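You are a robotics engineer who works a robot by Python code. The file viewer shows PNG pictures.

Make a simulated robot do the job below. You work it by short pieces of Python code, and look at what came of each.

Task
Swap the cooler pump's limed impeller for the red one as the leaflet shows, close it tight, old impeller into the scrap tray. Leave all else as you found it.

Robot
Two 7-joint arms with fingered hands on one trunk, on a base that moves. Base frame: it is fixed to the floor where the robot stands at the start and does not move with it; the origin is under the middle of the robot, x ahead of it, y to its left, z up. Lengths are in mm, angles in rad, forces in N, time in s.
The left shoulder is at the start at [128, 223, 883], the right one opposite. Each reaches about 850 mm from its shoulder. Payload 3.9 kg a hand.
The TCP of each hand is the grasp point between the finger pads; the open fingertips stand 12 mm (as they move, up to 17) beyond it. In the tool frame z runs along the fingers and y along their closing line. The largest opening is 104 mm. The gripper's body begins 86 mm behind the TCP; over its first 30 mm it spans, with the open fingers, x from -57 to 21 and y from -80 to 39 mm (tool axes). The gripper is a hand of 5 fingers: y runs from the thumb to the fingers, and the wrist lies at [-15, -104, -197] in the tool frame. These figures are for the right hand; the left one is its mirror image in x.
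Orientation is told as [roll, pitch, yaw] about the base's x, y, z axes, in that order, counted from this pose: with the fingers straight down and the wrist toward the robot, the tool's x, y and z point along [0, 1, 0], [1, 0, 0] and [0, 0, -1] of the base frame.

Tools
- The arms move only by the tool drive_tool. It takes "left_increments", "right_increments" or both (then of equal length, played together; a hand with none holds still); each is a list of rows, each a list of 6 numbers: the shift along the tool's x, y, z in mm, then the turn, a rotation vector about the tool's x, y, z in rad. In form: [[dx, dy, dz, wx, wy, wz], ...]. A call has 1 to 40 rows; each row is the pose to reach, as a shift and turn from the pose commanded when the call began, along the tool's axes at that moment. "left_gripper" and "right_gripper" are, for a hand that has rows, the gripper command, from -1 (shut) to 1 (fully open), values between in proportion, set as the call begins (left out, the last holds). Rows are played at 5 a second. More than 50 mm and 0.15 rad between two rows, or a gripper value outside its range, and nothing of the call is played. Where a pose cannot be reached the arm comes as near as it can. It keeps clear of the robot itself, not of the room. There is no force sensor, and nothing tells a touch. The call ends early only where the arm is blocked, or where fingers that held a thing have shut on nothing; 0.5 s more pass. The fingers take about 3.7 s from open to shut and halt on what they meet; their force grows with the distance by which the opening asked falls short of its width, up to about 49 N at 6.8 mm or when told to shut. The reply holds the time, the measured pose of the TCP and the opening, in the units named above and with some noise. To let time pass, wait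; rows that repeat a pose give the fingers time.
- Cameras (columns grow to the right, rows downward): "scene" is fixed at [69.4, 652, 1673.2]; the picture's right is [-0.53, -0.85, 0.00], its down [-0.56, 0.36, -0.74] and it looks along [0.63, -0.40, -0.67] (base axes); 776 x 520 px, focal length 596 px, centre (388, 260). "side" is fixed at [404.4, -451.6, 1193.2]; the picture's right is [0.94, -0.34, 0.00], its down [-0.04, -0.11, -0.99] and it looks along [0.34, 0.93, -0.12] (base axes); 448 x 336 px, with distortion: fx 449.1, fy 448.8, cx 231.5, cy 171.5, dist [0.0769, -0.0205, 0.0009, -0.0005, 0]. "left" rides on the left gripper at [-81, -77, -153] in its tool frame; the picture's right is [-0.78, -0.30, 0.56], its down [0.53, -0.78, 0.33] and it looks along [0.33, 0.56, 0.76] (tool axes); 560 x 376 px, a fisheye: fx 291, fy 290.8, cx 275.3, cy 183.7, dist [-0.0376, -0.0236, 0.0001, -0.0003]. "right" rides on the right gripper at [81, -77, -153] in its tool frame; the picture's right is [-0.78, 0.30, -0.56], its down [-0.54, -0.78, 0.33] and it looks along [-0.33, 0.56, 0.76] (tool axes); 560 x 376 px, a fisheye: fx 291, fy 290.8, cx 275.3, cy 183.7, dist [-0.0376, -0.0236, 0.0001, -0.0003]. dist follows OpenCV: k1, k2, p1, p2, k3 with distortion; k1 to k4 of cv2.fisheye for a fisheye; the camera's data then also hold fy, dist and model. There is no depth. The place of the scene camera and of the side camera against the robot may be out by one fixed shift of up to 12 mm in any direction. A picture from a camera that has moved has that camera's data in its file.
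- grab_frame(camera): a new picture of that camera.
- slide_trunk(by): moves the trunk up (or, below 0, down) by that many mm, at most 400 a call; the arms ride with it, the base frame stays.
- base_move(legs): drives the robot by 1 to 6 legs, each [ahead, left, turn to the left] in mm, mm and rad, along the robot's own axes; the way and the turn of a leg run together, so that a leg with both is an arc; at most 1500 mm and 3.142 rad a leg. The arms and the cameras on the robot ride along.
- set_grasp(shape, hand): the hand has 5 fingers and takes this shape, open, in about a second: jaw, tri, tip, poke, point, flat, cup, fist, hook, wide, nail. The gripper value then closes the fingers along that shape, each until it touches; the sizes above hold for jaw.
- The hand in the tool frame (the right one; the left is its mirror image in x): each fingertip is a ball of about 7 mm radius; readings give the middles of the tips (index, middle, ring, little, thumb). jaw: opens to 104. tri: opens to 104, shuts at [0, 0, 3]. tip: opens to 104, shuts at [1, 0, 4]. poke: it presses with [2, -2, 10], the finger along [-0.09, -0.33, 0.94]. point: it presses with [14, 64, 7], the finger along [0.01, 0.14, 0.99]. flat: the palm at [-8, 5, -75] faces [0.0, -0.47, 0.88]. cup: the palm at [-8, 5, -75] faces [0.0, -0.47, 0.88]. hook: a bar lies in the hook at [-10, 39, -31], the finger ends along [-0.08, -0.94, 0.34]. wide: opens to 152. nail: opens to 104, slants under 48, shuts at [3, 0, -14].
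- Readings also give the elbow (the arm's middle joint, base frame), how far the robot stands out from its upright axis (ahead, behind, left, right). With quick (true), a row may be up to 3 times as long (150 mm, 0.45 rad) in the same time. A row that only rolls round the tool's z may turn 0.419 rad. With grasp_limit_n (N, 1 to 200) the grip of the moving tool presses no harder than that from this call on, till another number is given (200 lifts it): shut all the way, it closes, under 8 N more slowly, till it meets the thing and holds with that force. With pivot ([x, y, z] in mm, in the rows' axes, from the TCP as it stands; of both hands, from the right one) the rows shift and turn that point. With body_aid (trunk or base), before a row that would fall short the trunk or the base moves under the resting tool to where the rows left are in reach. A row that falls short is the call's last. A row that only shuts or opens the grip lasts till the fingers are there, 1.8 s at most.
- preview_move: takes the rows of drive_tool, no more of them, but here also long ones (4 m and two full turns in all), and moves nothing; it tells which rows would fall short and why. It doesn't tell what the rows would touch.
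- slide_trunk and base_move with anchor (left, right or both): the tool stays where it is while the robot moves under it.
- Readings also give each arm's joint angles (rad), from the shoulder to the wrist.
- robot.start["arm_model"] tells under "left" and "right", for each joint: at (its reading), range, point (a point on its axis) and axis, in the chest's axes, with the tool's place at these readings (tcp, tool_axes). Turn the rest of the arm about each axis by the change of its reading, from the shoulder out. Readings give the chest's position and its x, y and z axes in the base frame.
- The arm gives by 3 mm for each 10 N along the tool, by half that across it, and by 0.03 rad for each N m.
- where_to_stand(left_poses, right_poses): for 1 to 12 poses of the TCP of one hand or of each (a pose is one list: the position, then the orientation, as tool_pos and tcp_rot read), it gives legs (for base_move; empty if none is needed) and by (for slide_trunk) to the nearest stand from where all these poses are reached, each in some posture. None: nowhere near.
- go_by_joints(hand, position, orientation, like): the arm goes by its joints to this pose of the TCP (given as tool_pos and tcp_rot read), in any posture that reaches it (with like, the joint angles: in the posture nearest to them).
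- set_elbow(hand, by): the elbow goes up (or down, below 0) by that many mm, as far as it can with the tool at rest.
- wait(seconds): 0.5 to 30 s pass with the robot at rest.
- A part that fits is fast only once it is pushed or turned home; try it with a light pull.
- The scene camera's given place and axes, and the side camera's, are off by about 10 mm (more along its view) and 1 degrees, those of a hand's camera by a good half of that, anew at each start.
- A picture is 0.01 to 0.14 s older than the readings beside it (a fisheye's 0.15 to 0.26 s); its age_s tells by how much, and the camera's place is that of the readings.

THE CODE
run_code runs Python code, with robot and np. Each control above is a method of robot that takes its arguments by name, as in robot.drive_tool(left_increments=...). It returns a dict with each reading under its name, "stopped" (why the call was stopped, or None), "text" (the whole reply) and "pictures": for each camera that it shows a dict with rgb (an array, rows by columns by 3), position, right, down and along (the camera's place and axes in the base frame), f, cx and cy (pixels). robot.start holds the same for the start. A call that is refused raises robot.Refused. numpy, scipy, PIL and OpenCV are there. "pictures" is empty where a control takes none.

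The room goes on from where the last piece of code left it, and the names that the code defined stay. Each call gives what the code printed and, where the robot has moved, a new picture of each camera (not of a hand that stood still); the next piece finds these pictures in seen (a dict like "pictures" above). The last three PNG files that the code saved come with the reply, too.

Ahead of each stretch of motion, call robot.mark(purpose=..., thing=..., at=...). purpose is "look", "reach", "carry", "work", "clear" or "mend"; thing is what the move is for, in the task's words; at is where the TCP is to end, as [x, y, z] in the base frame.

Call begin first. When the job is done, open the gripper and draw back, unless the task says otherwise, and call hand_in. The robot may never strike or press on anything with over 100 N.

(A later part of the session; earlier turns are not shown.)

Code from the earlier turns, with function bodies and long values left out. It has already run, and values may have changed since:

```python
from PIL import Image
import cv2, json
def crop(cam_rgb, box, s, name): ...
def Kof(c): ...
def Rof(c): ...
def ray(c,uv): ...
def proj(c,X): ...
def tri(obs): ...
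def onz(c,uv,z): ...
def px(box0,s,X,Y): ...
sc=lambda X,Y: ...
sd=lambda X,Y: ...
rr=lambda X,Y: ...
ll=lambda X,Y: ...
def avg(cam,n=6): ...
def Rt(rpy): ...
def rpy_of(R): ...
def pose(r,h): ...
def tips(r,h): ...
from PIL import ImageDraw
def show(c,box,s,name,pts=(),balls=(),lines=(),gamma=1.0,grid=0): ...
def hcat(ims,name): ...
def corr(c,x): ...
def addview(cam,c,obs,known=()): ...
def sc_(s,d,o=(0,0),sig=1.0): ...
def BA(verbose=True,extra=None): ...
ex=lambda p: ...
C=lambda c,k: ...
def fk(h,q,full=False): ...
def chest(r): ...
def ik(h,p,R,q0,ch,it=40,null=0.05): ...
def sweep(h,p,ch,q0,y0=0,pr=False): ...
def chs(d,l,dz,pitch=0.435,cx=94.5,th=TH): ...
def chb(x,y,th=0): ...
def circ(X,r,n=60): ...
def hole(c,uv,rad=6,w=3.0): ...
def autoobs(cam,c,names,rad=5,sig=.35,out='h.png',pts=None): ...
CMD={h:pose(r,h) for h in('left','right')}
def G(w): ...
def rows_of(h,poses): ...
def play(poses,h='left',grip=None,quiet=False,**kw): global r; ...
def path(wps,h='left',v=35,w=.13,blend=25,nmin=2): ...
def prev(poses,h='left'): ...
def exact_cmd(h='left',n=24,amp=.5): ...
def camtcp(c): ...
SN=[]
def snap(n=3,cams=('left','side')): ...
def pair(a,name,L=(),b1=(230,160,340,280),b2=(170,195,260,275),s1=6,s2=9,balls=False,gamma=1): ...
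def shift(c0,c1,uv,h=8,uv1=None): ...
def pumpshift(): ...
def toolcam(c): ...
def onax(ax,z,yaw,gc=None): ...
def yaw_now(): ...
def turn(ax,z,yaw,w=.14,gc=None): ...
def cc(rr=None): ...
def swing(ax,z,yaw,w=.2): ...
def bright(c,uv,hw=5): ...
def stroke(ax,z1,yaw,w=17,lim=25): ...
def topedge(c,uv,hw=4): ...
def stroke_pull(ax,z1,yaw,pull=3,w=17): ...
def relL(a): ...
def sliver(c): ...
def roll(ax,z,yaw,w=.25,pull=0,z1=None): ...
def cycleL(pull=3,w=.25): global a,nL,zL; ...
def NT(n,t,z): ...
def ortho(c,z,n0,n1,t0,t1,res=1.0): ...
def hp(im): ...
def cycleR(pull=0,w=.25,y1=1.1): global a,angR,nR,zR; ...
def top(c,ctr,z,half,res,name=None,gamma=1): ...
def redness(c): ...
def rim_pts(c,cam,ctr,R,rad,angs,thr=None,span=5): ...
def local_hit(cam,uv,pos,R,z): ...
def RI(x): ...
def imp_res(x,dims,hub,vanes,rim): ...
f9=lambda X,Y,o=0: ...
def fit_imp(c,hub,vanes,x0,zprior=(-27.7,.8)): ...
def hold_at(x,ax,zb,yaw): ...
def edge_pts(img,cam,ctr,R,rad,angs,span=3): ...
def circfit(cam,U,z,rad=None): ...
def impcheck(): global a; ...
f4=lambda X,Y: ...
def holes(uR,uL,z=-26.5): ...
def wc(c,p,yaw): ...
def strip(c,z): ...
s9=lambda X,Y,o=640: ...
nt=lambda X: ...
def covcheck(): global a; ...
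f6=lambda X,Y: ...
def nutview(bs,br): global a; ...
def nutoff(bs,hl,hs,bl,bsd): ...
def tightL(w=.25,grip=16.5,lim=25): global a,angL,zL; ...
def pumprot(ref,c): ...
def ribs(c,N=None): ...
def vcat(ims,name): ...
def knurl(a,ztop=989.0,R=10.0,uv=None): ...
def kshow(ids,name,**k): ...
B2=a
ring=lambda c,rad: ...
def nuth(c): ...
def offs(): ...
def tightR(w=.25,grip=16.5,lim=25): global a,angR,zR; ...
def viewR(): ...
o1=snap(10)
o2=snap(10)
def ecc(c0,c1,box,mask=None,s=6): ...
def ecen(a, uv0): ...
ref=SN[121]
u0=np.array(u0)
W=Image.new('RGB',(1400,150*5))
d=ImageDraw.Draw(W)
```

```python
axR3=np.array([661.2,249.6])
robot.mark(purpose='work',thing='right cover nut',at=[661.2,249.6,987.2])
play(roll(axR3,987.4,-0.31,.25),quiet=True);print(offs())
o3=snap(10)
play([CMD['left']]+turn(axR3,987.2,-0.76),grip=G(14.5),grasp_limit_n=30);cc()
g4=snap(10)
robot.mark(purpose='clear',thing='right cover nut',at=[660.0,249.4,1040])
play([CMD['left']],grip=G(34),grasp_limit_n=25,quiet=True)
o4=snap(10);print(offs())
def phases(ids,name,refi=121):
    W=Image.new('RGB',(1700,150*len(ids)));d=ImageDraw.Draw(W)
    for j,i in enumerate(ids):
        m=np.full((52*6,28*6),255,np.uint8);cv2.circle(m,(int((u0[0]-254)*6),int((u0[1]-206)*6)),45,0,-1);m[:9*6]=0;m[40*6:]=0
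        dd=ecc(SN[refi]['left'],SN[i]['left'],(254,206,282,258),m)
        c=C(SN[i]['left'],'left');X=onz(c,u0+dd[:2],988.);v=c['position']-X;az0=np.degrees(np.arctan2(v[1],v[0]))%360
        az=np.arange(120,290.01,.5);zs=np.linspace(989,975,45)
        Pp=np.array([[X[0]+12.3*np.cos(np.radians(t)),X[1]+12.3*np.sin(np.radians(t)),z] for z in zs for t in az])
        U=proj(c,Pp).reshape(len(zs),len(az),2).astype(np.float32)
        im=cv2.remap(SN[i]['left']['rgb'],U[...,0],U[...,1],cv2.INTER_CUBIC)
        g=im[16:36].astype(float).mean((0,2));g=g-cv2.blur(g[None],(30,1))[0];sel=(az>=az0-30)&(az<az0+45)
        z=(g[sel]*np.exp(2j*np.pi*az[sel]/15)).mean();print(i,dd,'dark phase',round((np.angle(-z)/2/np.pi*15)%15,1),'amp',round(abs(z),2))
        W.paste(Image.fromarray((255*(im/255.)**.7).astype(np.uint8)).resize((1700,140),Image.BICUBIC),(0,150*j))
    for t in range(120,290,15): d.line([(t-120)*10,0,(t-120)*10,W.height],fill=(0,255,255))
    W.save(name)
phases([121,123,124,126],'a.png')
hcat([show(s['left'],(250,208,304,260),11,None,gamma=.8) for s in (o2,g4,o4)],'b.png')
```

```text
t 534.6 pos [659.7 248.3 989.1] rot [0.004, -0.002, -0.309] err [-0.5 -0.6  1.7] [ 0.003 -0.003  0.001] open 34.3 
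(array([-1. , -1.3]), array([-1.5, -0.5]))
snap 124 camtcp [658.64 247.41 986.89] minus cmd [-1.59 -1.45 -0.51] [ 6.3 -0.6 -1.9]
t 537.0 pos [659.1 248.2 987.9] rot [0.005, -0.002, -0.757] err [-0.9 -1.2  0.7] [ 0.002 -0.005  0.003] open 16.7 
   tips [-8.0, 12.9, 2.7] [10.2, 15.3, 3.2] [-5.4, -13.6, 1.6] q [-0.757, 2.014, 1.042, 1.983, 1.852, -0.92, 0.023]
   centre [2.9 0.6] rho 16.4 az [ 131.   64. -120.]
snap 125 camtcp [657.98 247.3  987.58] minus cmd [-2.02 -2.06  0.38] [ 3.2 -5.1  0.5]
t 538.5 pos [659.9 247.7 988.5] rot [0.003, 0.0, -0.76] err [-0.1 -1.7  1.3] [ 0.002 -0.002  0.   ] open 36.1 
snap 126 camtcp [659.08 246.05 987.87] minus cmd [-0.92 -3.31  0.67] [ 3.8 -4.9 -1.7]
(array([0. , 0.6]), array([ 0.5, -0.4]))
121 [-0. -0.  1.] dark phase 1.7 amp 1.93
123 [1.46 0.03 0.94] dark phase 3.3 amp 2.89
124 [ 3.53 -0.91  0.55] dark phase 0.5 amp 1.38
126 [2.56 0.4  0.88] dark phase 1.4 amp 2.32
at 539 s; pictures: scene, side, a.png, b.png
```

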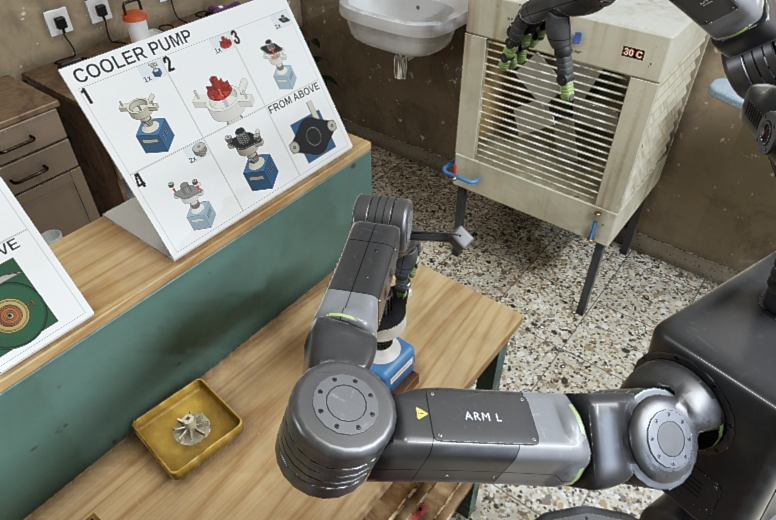

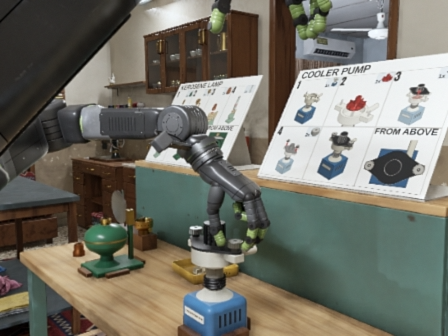

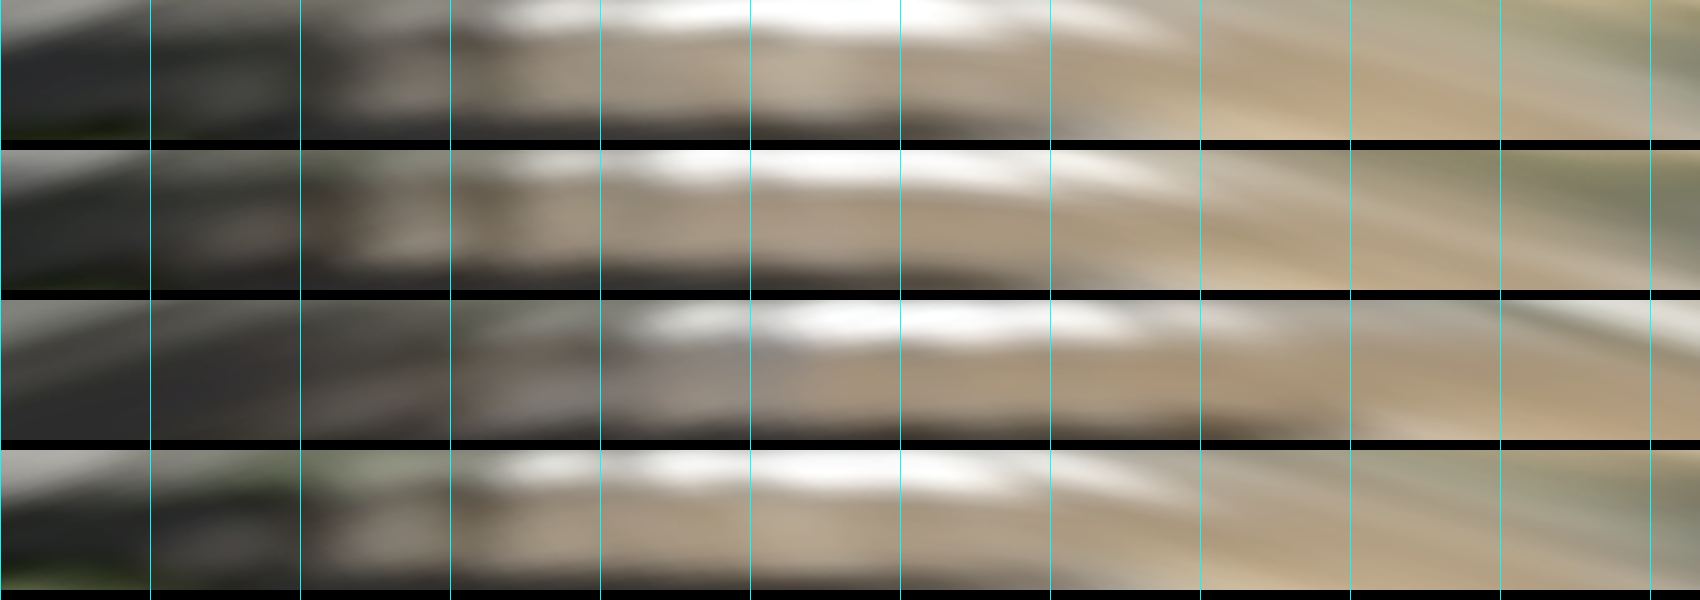

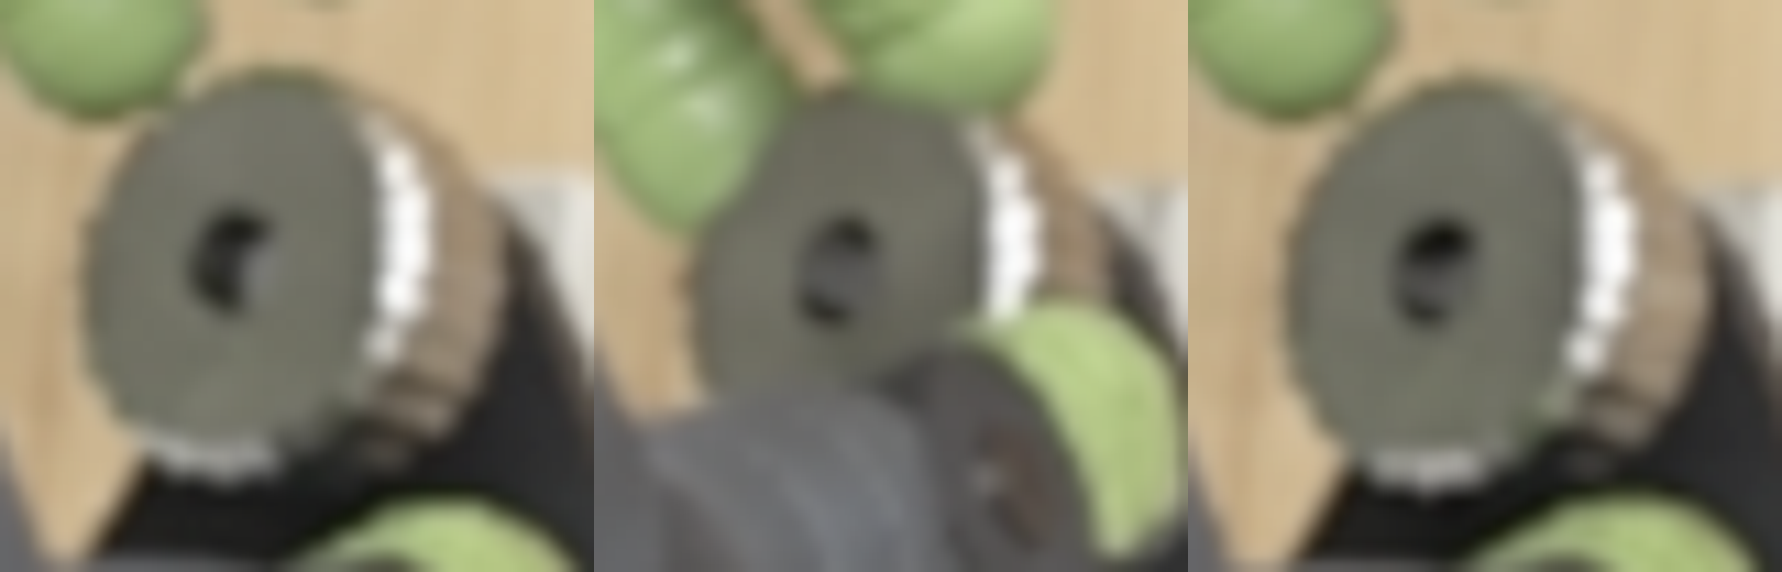

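```python
def phase2(items,name):
    W=Image.new('RGB',(1700,150*len(items)));d=ImageDraw.Draw(W)
    for j,(i,uv) in enumerate(items):
        c=C(SN[i]['left'],'left');X=onz(c,np.array(uv),988.);v=c['position']-X;az0=np.degrees(np.arctan2(v[1],v[0]))%360
        az=np.arange(120,290.01,.5);zs=np.linspace(989,975,45)
        Pp=np.array([[X[0]+12.3*np.cos(np.radians(t)),X[1]+12.3*np.sin(np.radians(t)),z] for z in zs for t in az])
        U=proj(c,Pp).reshape(len(zs),len(az),2).astype(np.float32)
        im=cv2.remap(SN[i]['left']['rgb'],U[...,0],U[...,1],cv2.INTER_CUBIC)
        g=im[18:36].astype(float).mean((0,2));g=g-cv2.blur(g[None],(30,1))[0];sel=(az>=az0-12)&(az<az0+40)
        z=(g[sel]*np.exp(2j*np.pi*az[sel]/15)).mean();print(i,np.round(uv,1),'dark phase',round((np.angle(-z)/2/np.pi*15)%15,1),'amp',round(abs(z),2))
        W.paste(Image.fromarray((255*(im/255.)**.7).astype(np.uint8)).resize((1700,140),Image.BICUBIC),(0,150*j))
    for t in range(120,290,15): d.line([(t-120)*10,0,(t-120)*10,W.height],fill=(0,255,255))
    W.save(name)
items=[(3,px((248,208),8,1161-960,206)),(97,px((252,202),8,1525-1344,199)),(98,px((230,160),6,249,427)),(99,px((230,160),6,237,432)),(100,px((248,208),8,1586-1408,194))]
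phase2(items,'a.png')
hcat([show(SN[i]['left'],(250,206,300,256),7,None,gamma=.7) for i,_ in items],'b.png')
```

```text
3 [272.6 233.2] dark phase 3.4 amp 5.39
97 [274.1 226.4] dark phase 3.9 amp 2.77
98 [271.  230.7] dark phase 3.8 amp 3.99
99 [269.  231.5] dark phase 3.1 amp 2.89
100 [269.8 231.8] dark phase 1.9 amp 7.23
at 539 s; pictures: a.png, b.png
```

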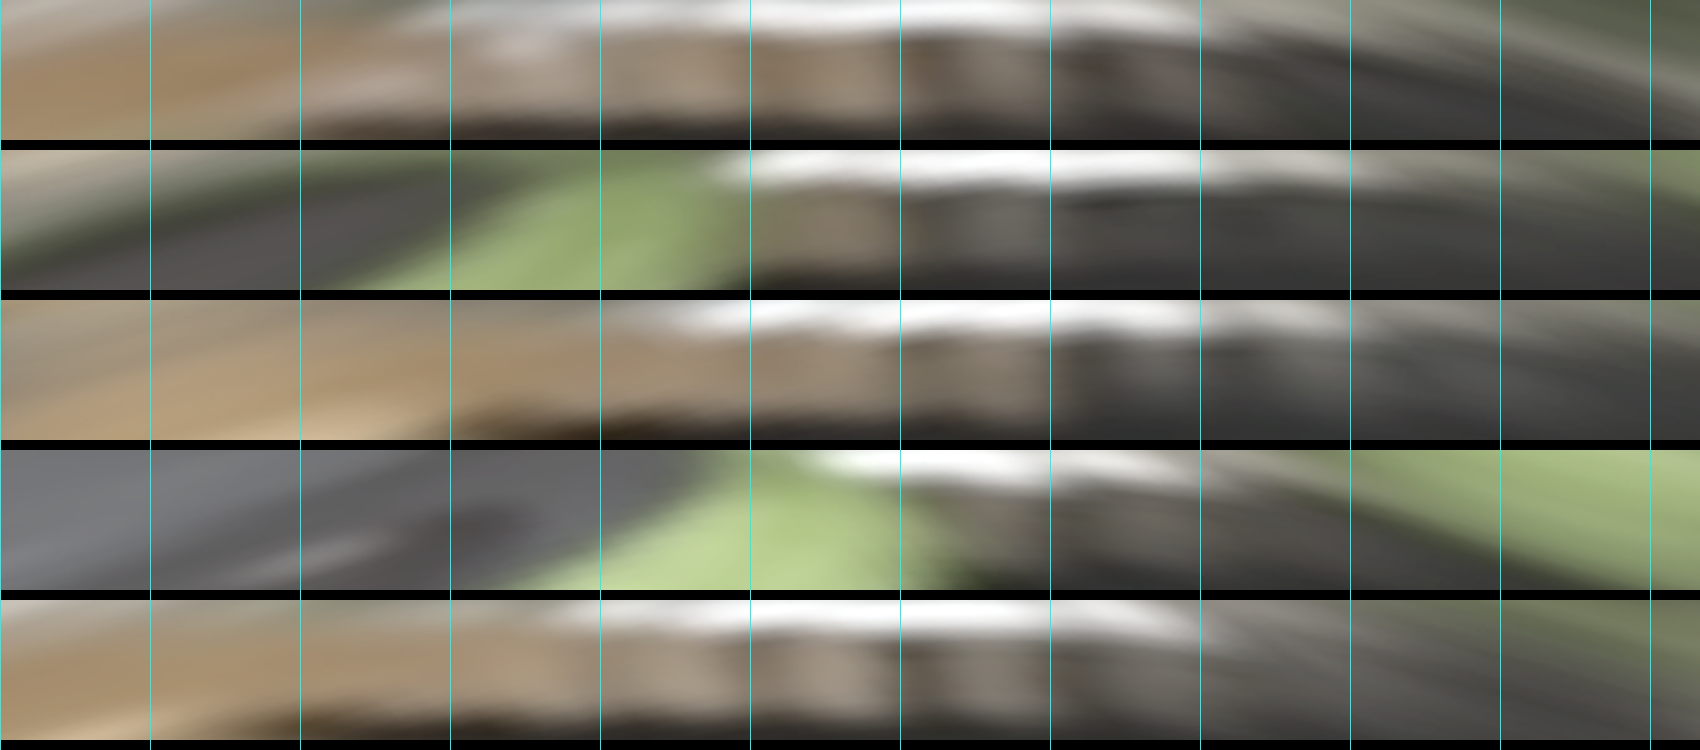

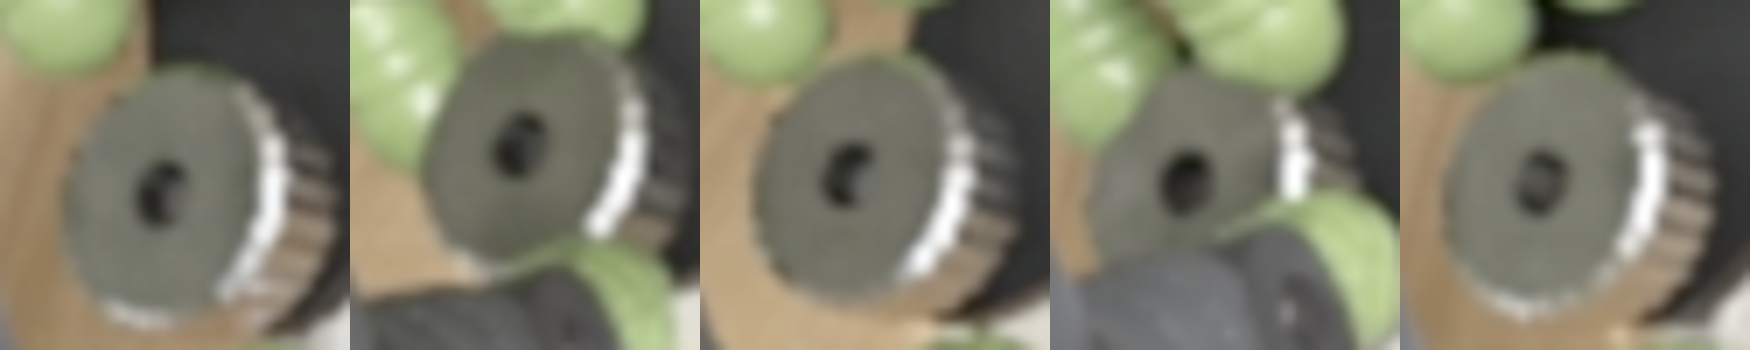

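```python
p0=CMD['left'][0];pe=np.array([500.,440.,1130.])
robot.mark(purpose='clear',thing='cooler pump',at=pe.tolist())
play([(p0+[0,0,z],CMD['left'][1]) for z in (8,28,52)],quiet=True)
P=path([(p0+[-30,28,95],-0.6),(pe,0.0)],v=28,blend=30)
prev(P)
play(P,grip=1.0,grasp_limit_n=200)
F={k:avg(k,6) for k in ('scene','side','right','left')}
pumpshift()
S0=robot.start['pictures']
hcat([show(S0['side'],(130,205,290,336),5.5,None),show(F['side'],(130,205,290,336),5.5,None)],'a.png')
hcat([Image.fromarray(S0['scene']['rgb']),Image.fromarray(F['scene']['rgb'])],'b.png')
hcat([show(S0['scene'],(330,265,435,410),4.5,None),show(F['scene'],(330,265,435,410),4.5,None),show(F['right'],(0,90,160,260),4,None)],'c.png')
```

```text
t 539.6 pos [ 657.6  249.  1038.8] rot [0.003, -0.002, -0.76] err [-2.4 -0.4 -0.4] [ 0.001 -0.004  0.   ] open 36.1 
every row is in reach
left fingertips at the last pose, as now bent (base frame): [[523.0, 430.0, 1126.0], [523.0, 448.0, 1126.0], [492.0, 464.0, 1186.0], [491.0, 475.0, 1192.0], [474.0, 439.0, 1127.0]]
t 542.5 pos [ 496.7  438.6 1128.8] rot [-0.001, 0.0, 0.001] err [-3.3 -1.4 -1.2] [-0.001 -0.     0.001] open 98.0 
   tips [-9.5, 58.6, 3.3] [8.7, 58.4, 4.2] [0.0, -60.0, 1.9] q [-0.129, 1.518, 1.243, 2.073, 1.714, -1.892, 0.48]
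side nutL[ 0.5  -0.1   0.96] nutR[0.3  0.   0.97] knob[ 0.2  -0.1   0.96] earR[0.1  0.   0.99] spout[0.5  0.   0.99] label[ 0.2  -0.1   0.99]
right nutL[ 0.8  -1.4   0.98] nutR[ 0.3  -0.4   0.96] knob[ 0.5  -1.7   0.72] earR[ 0.   -0.3   0.89] spout[ 0.9 -0.1  1. ] label[ 0.5  -0.6   0.99]
scene nutL[-5.9  -6.    0.26] nutR[-1.9  -2.1   0.56] knob[-3.5   1.7   0.27] earR[6.  2.1 0.3] spout[ 2.8  -6.   -0.06] label[-0.2  -0.7   0.26]
at 543 s; pictures: scene, left, side, a.png, b.png, c.png
```

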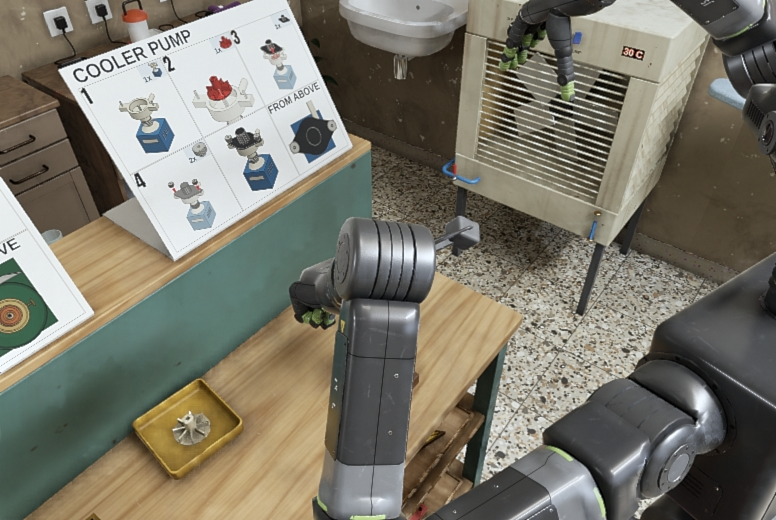

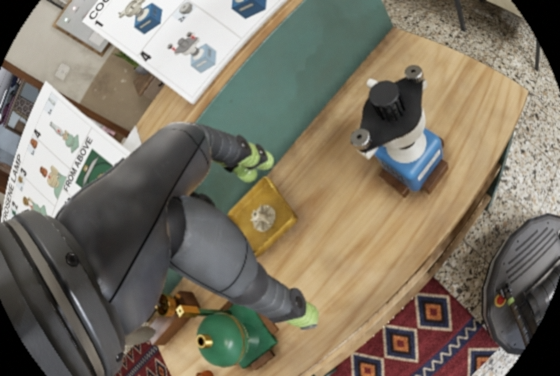

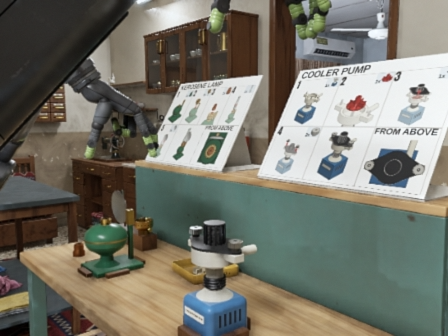

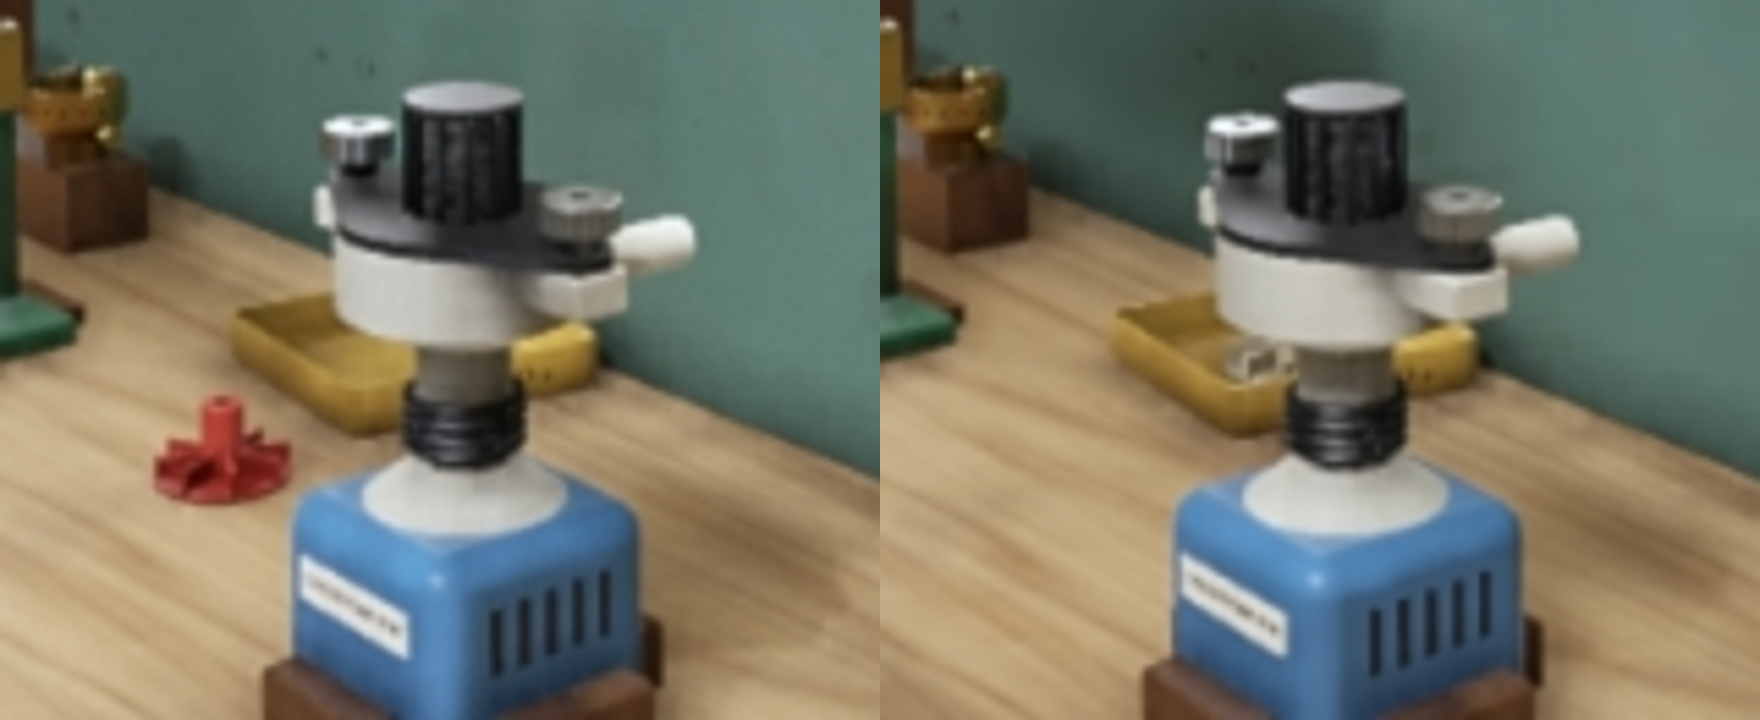

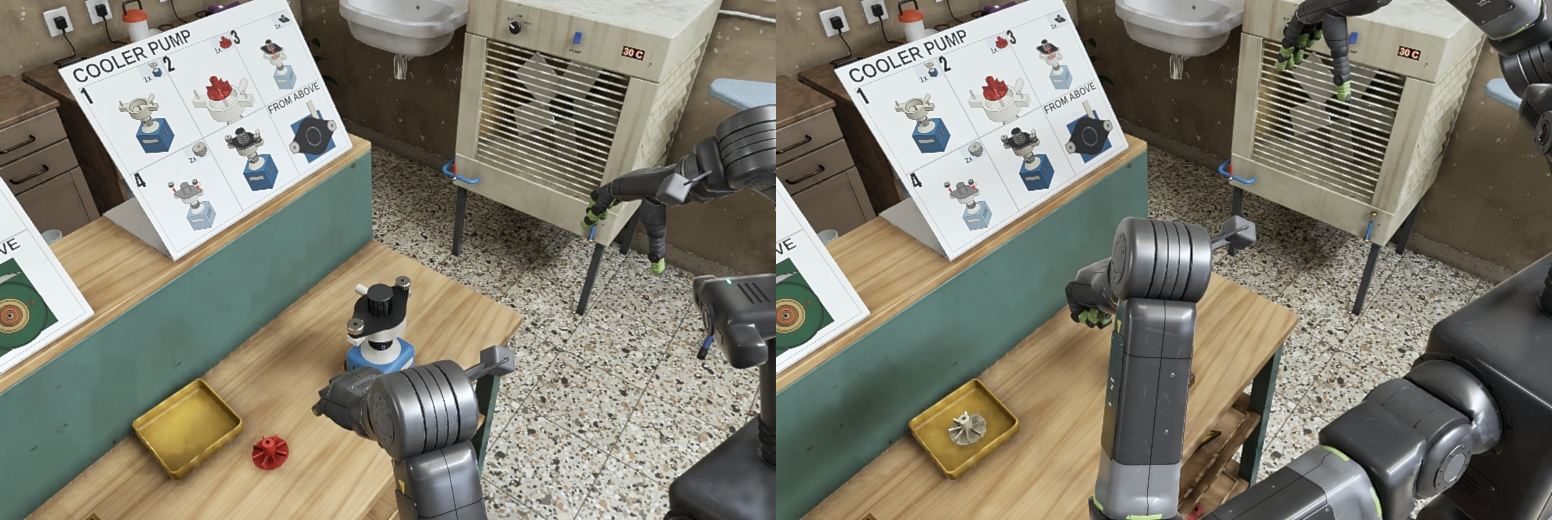

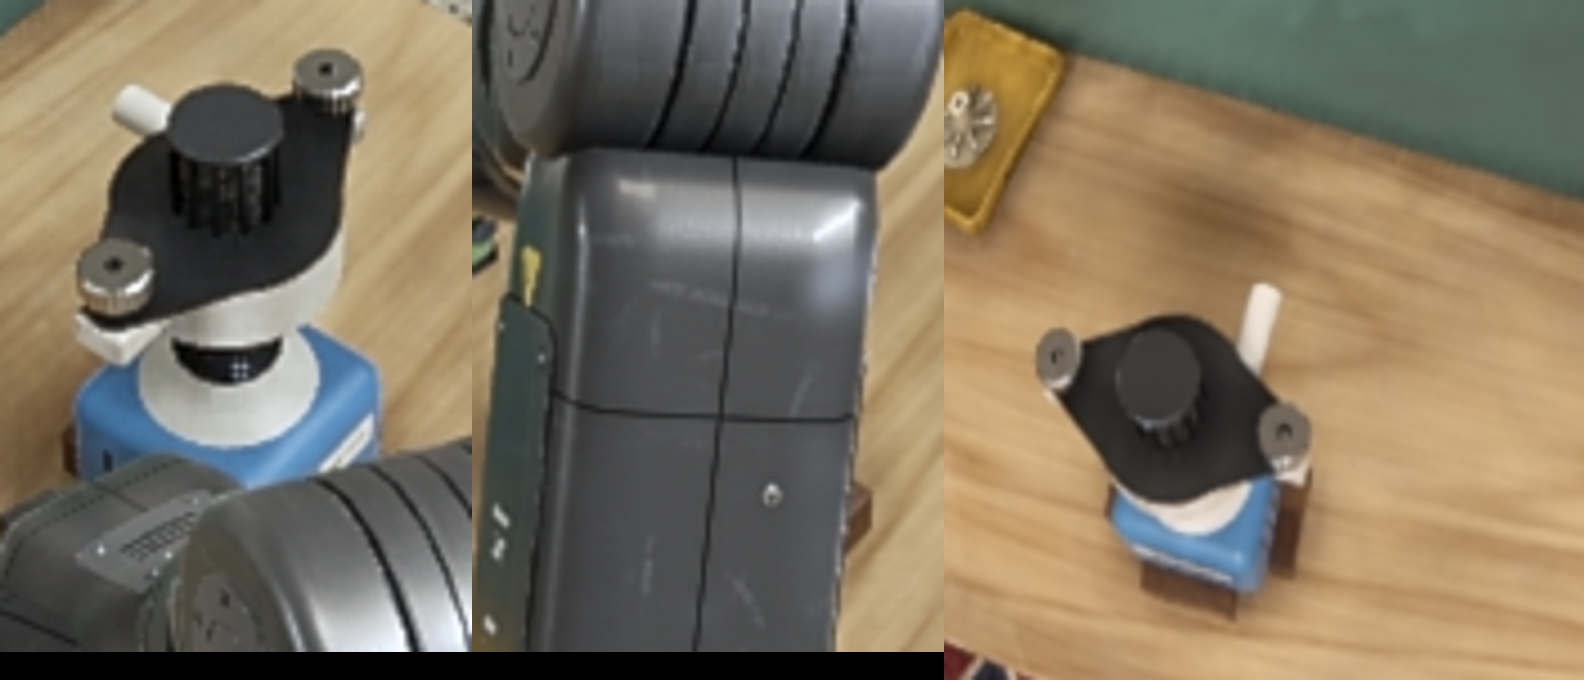

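Request:
hand_in()

```text
Handed in.
```

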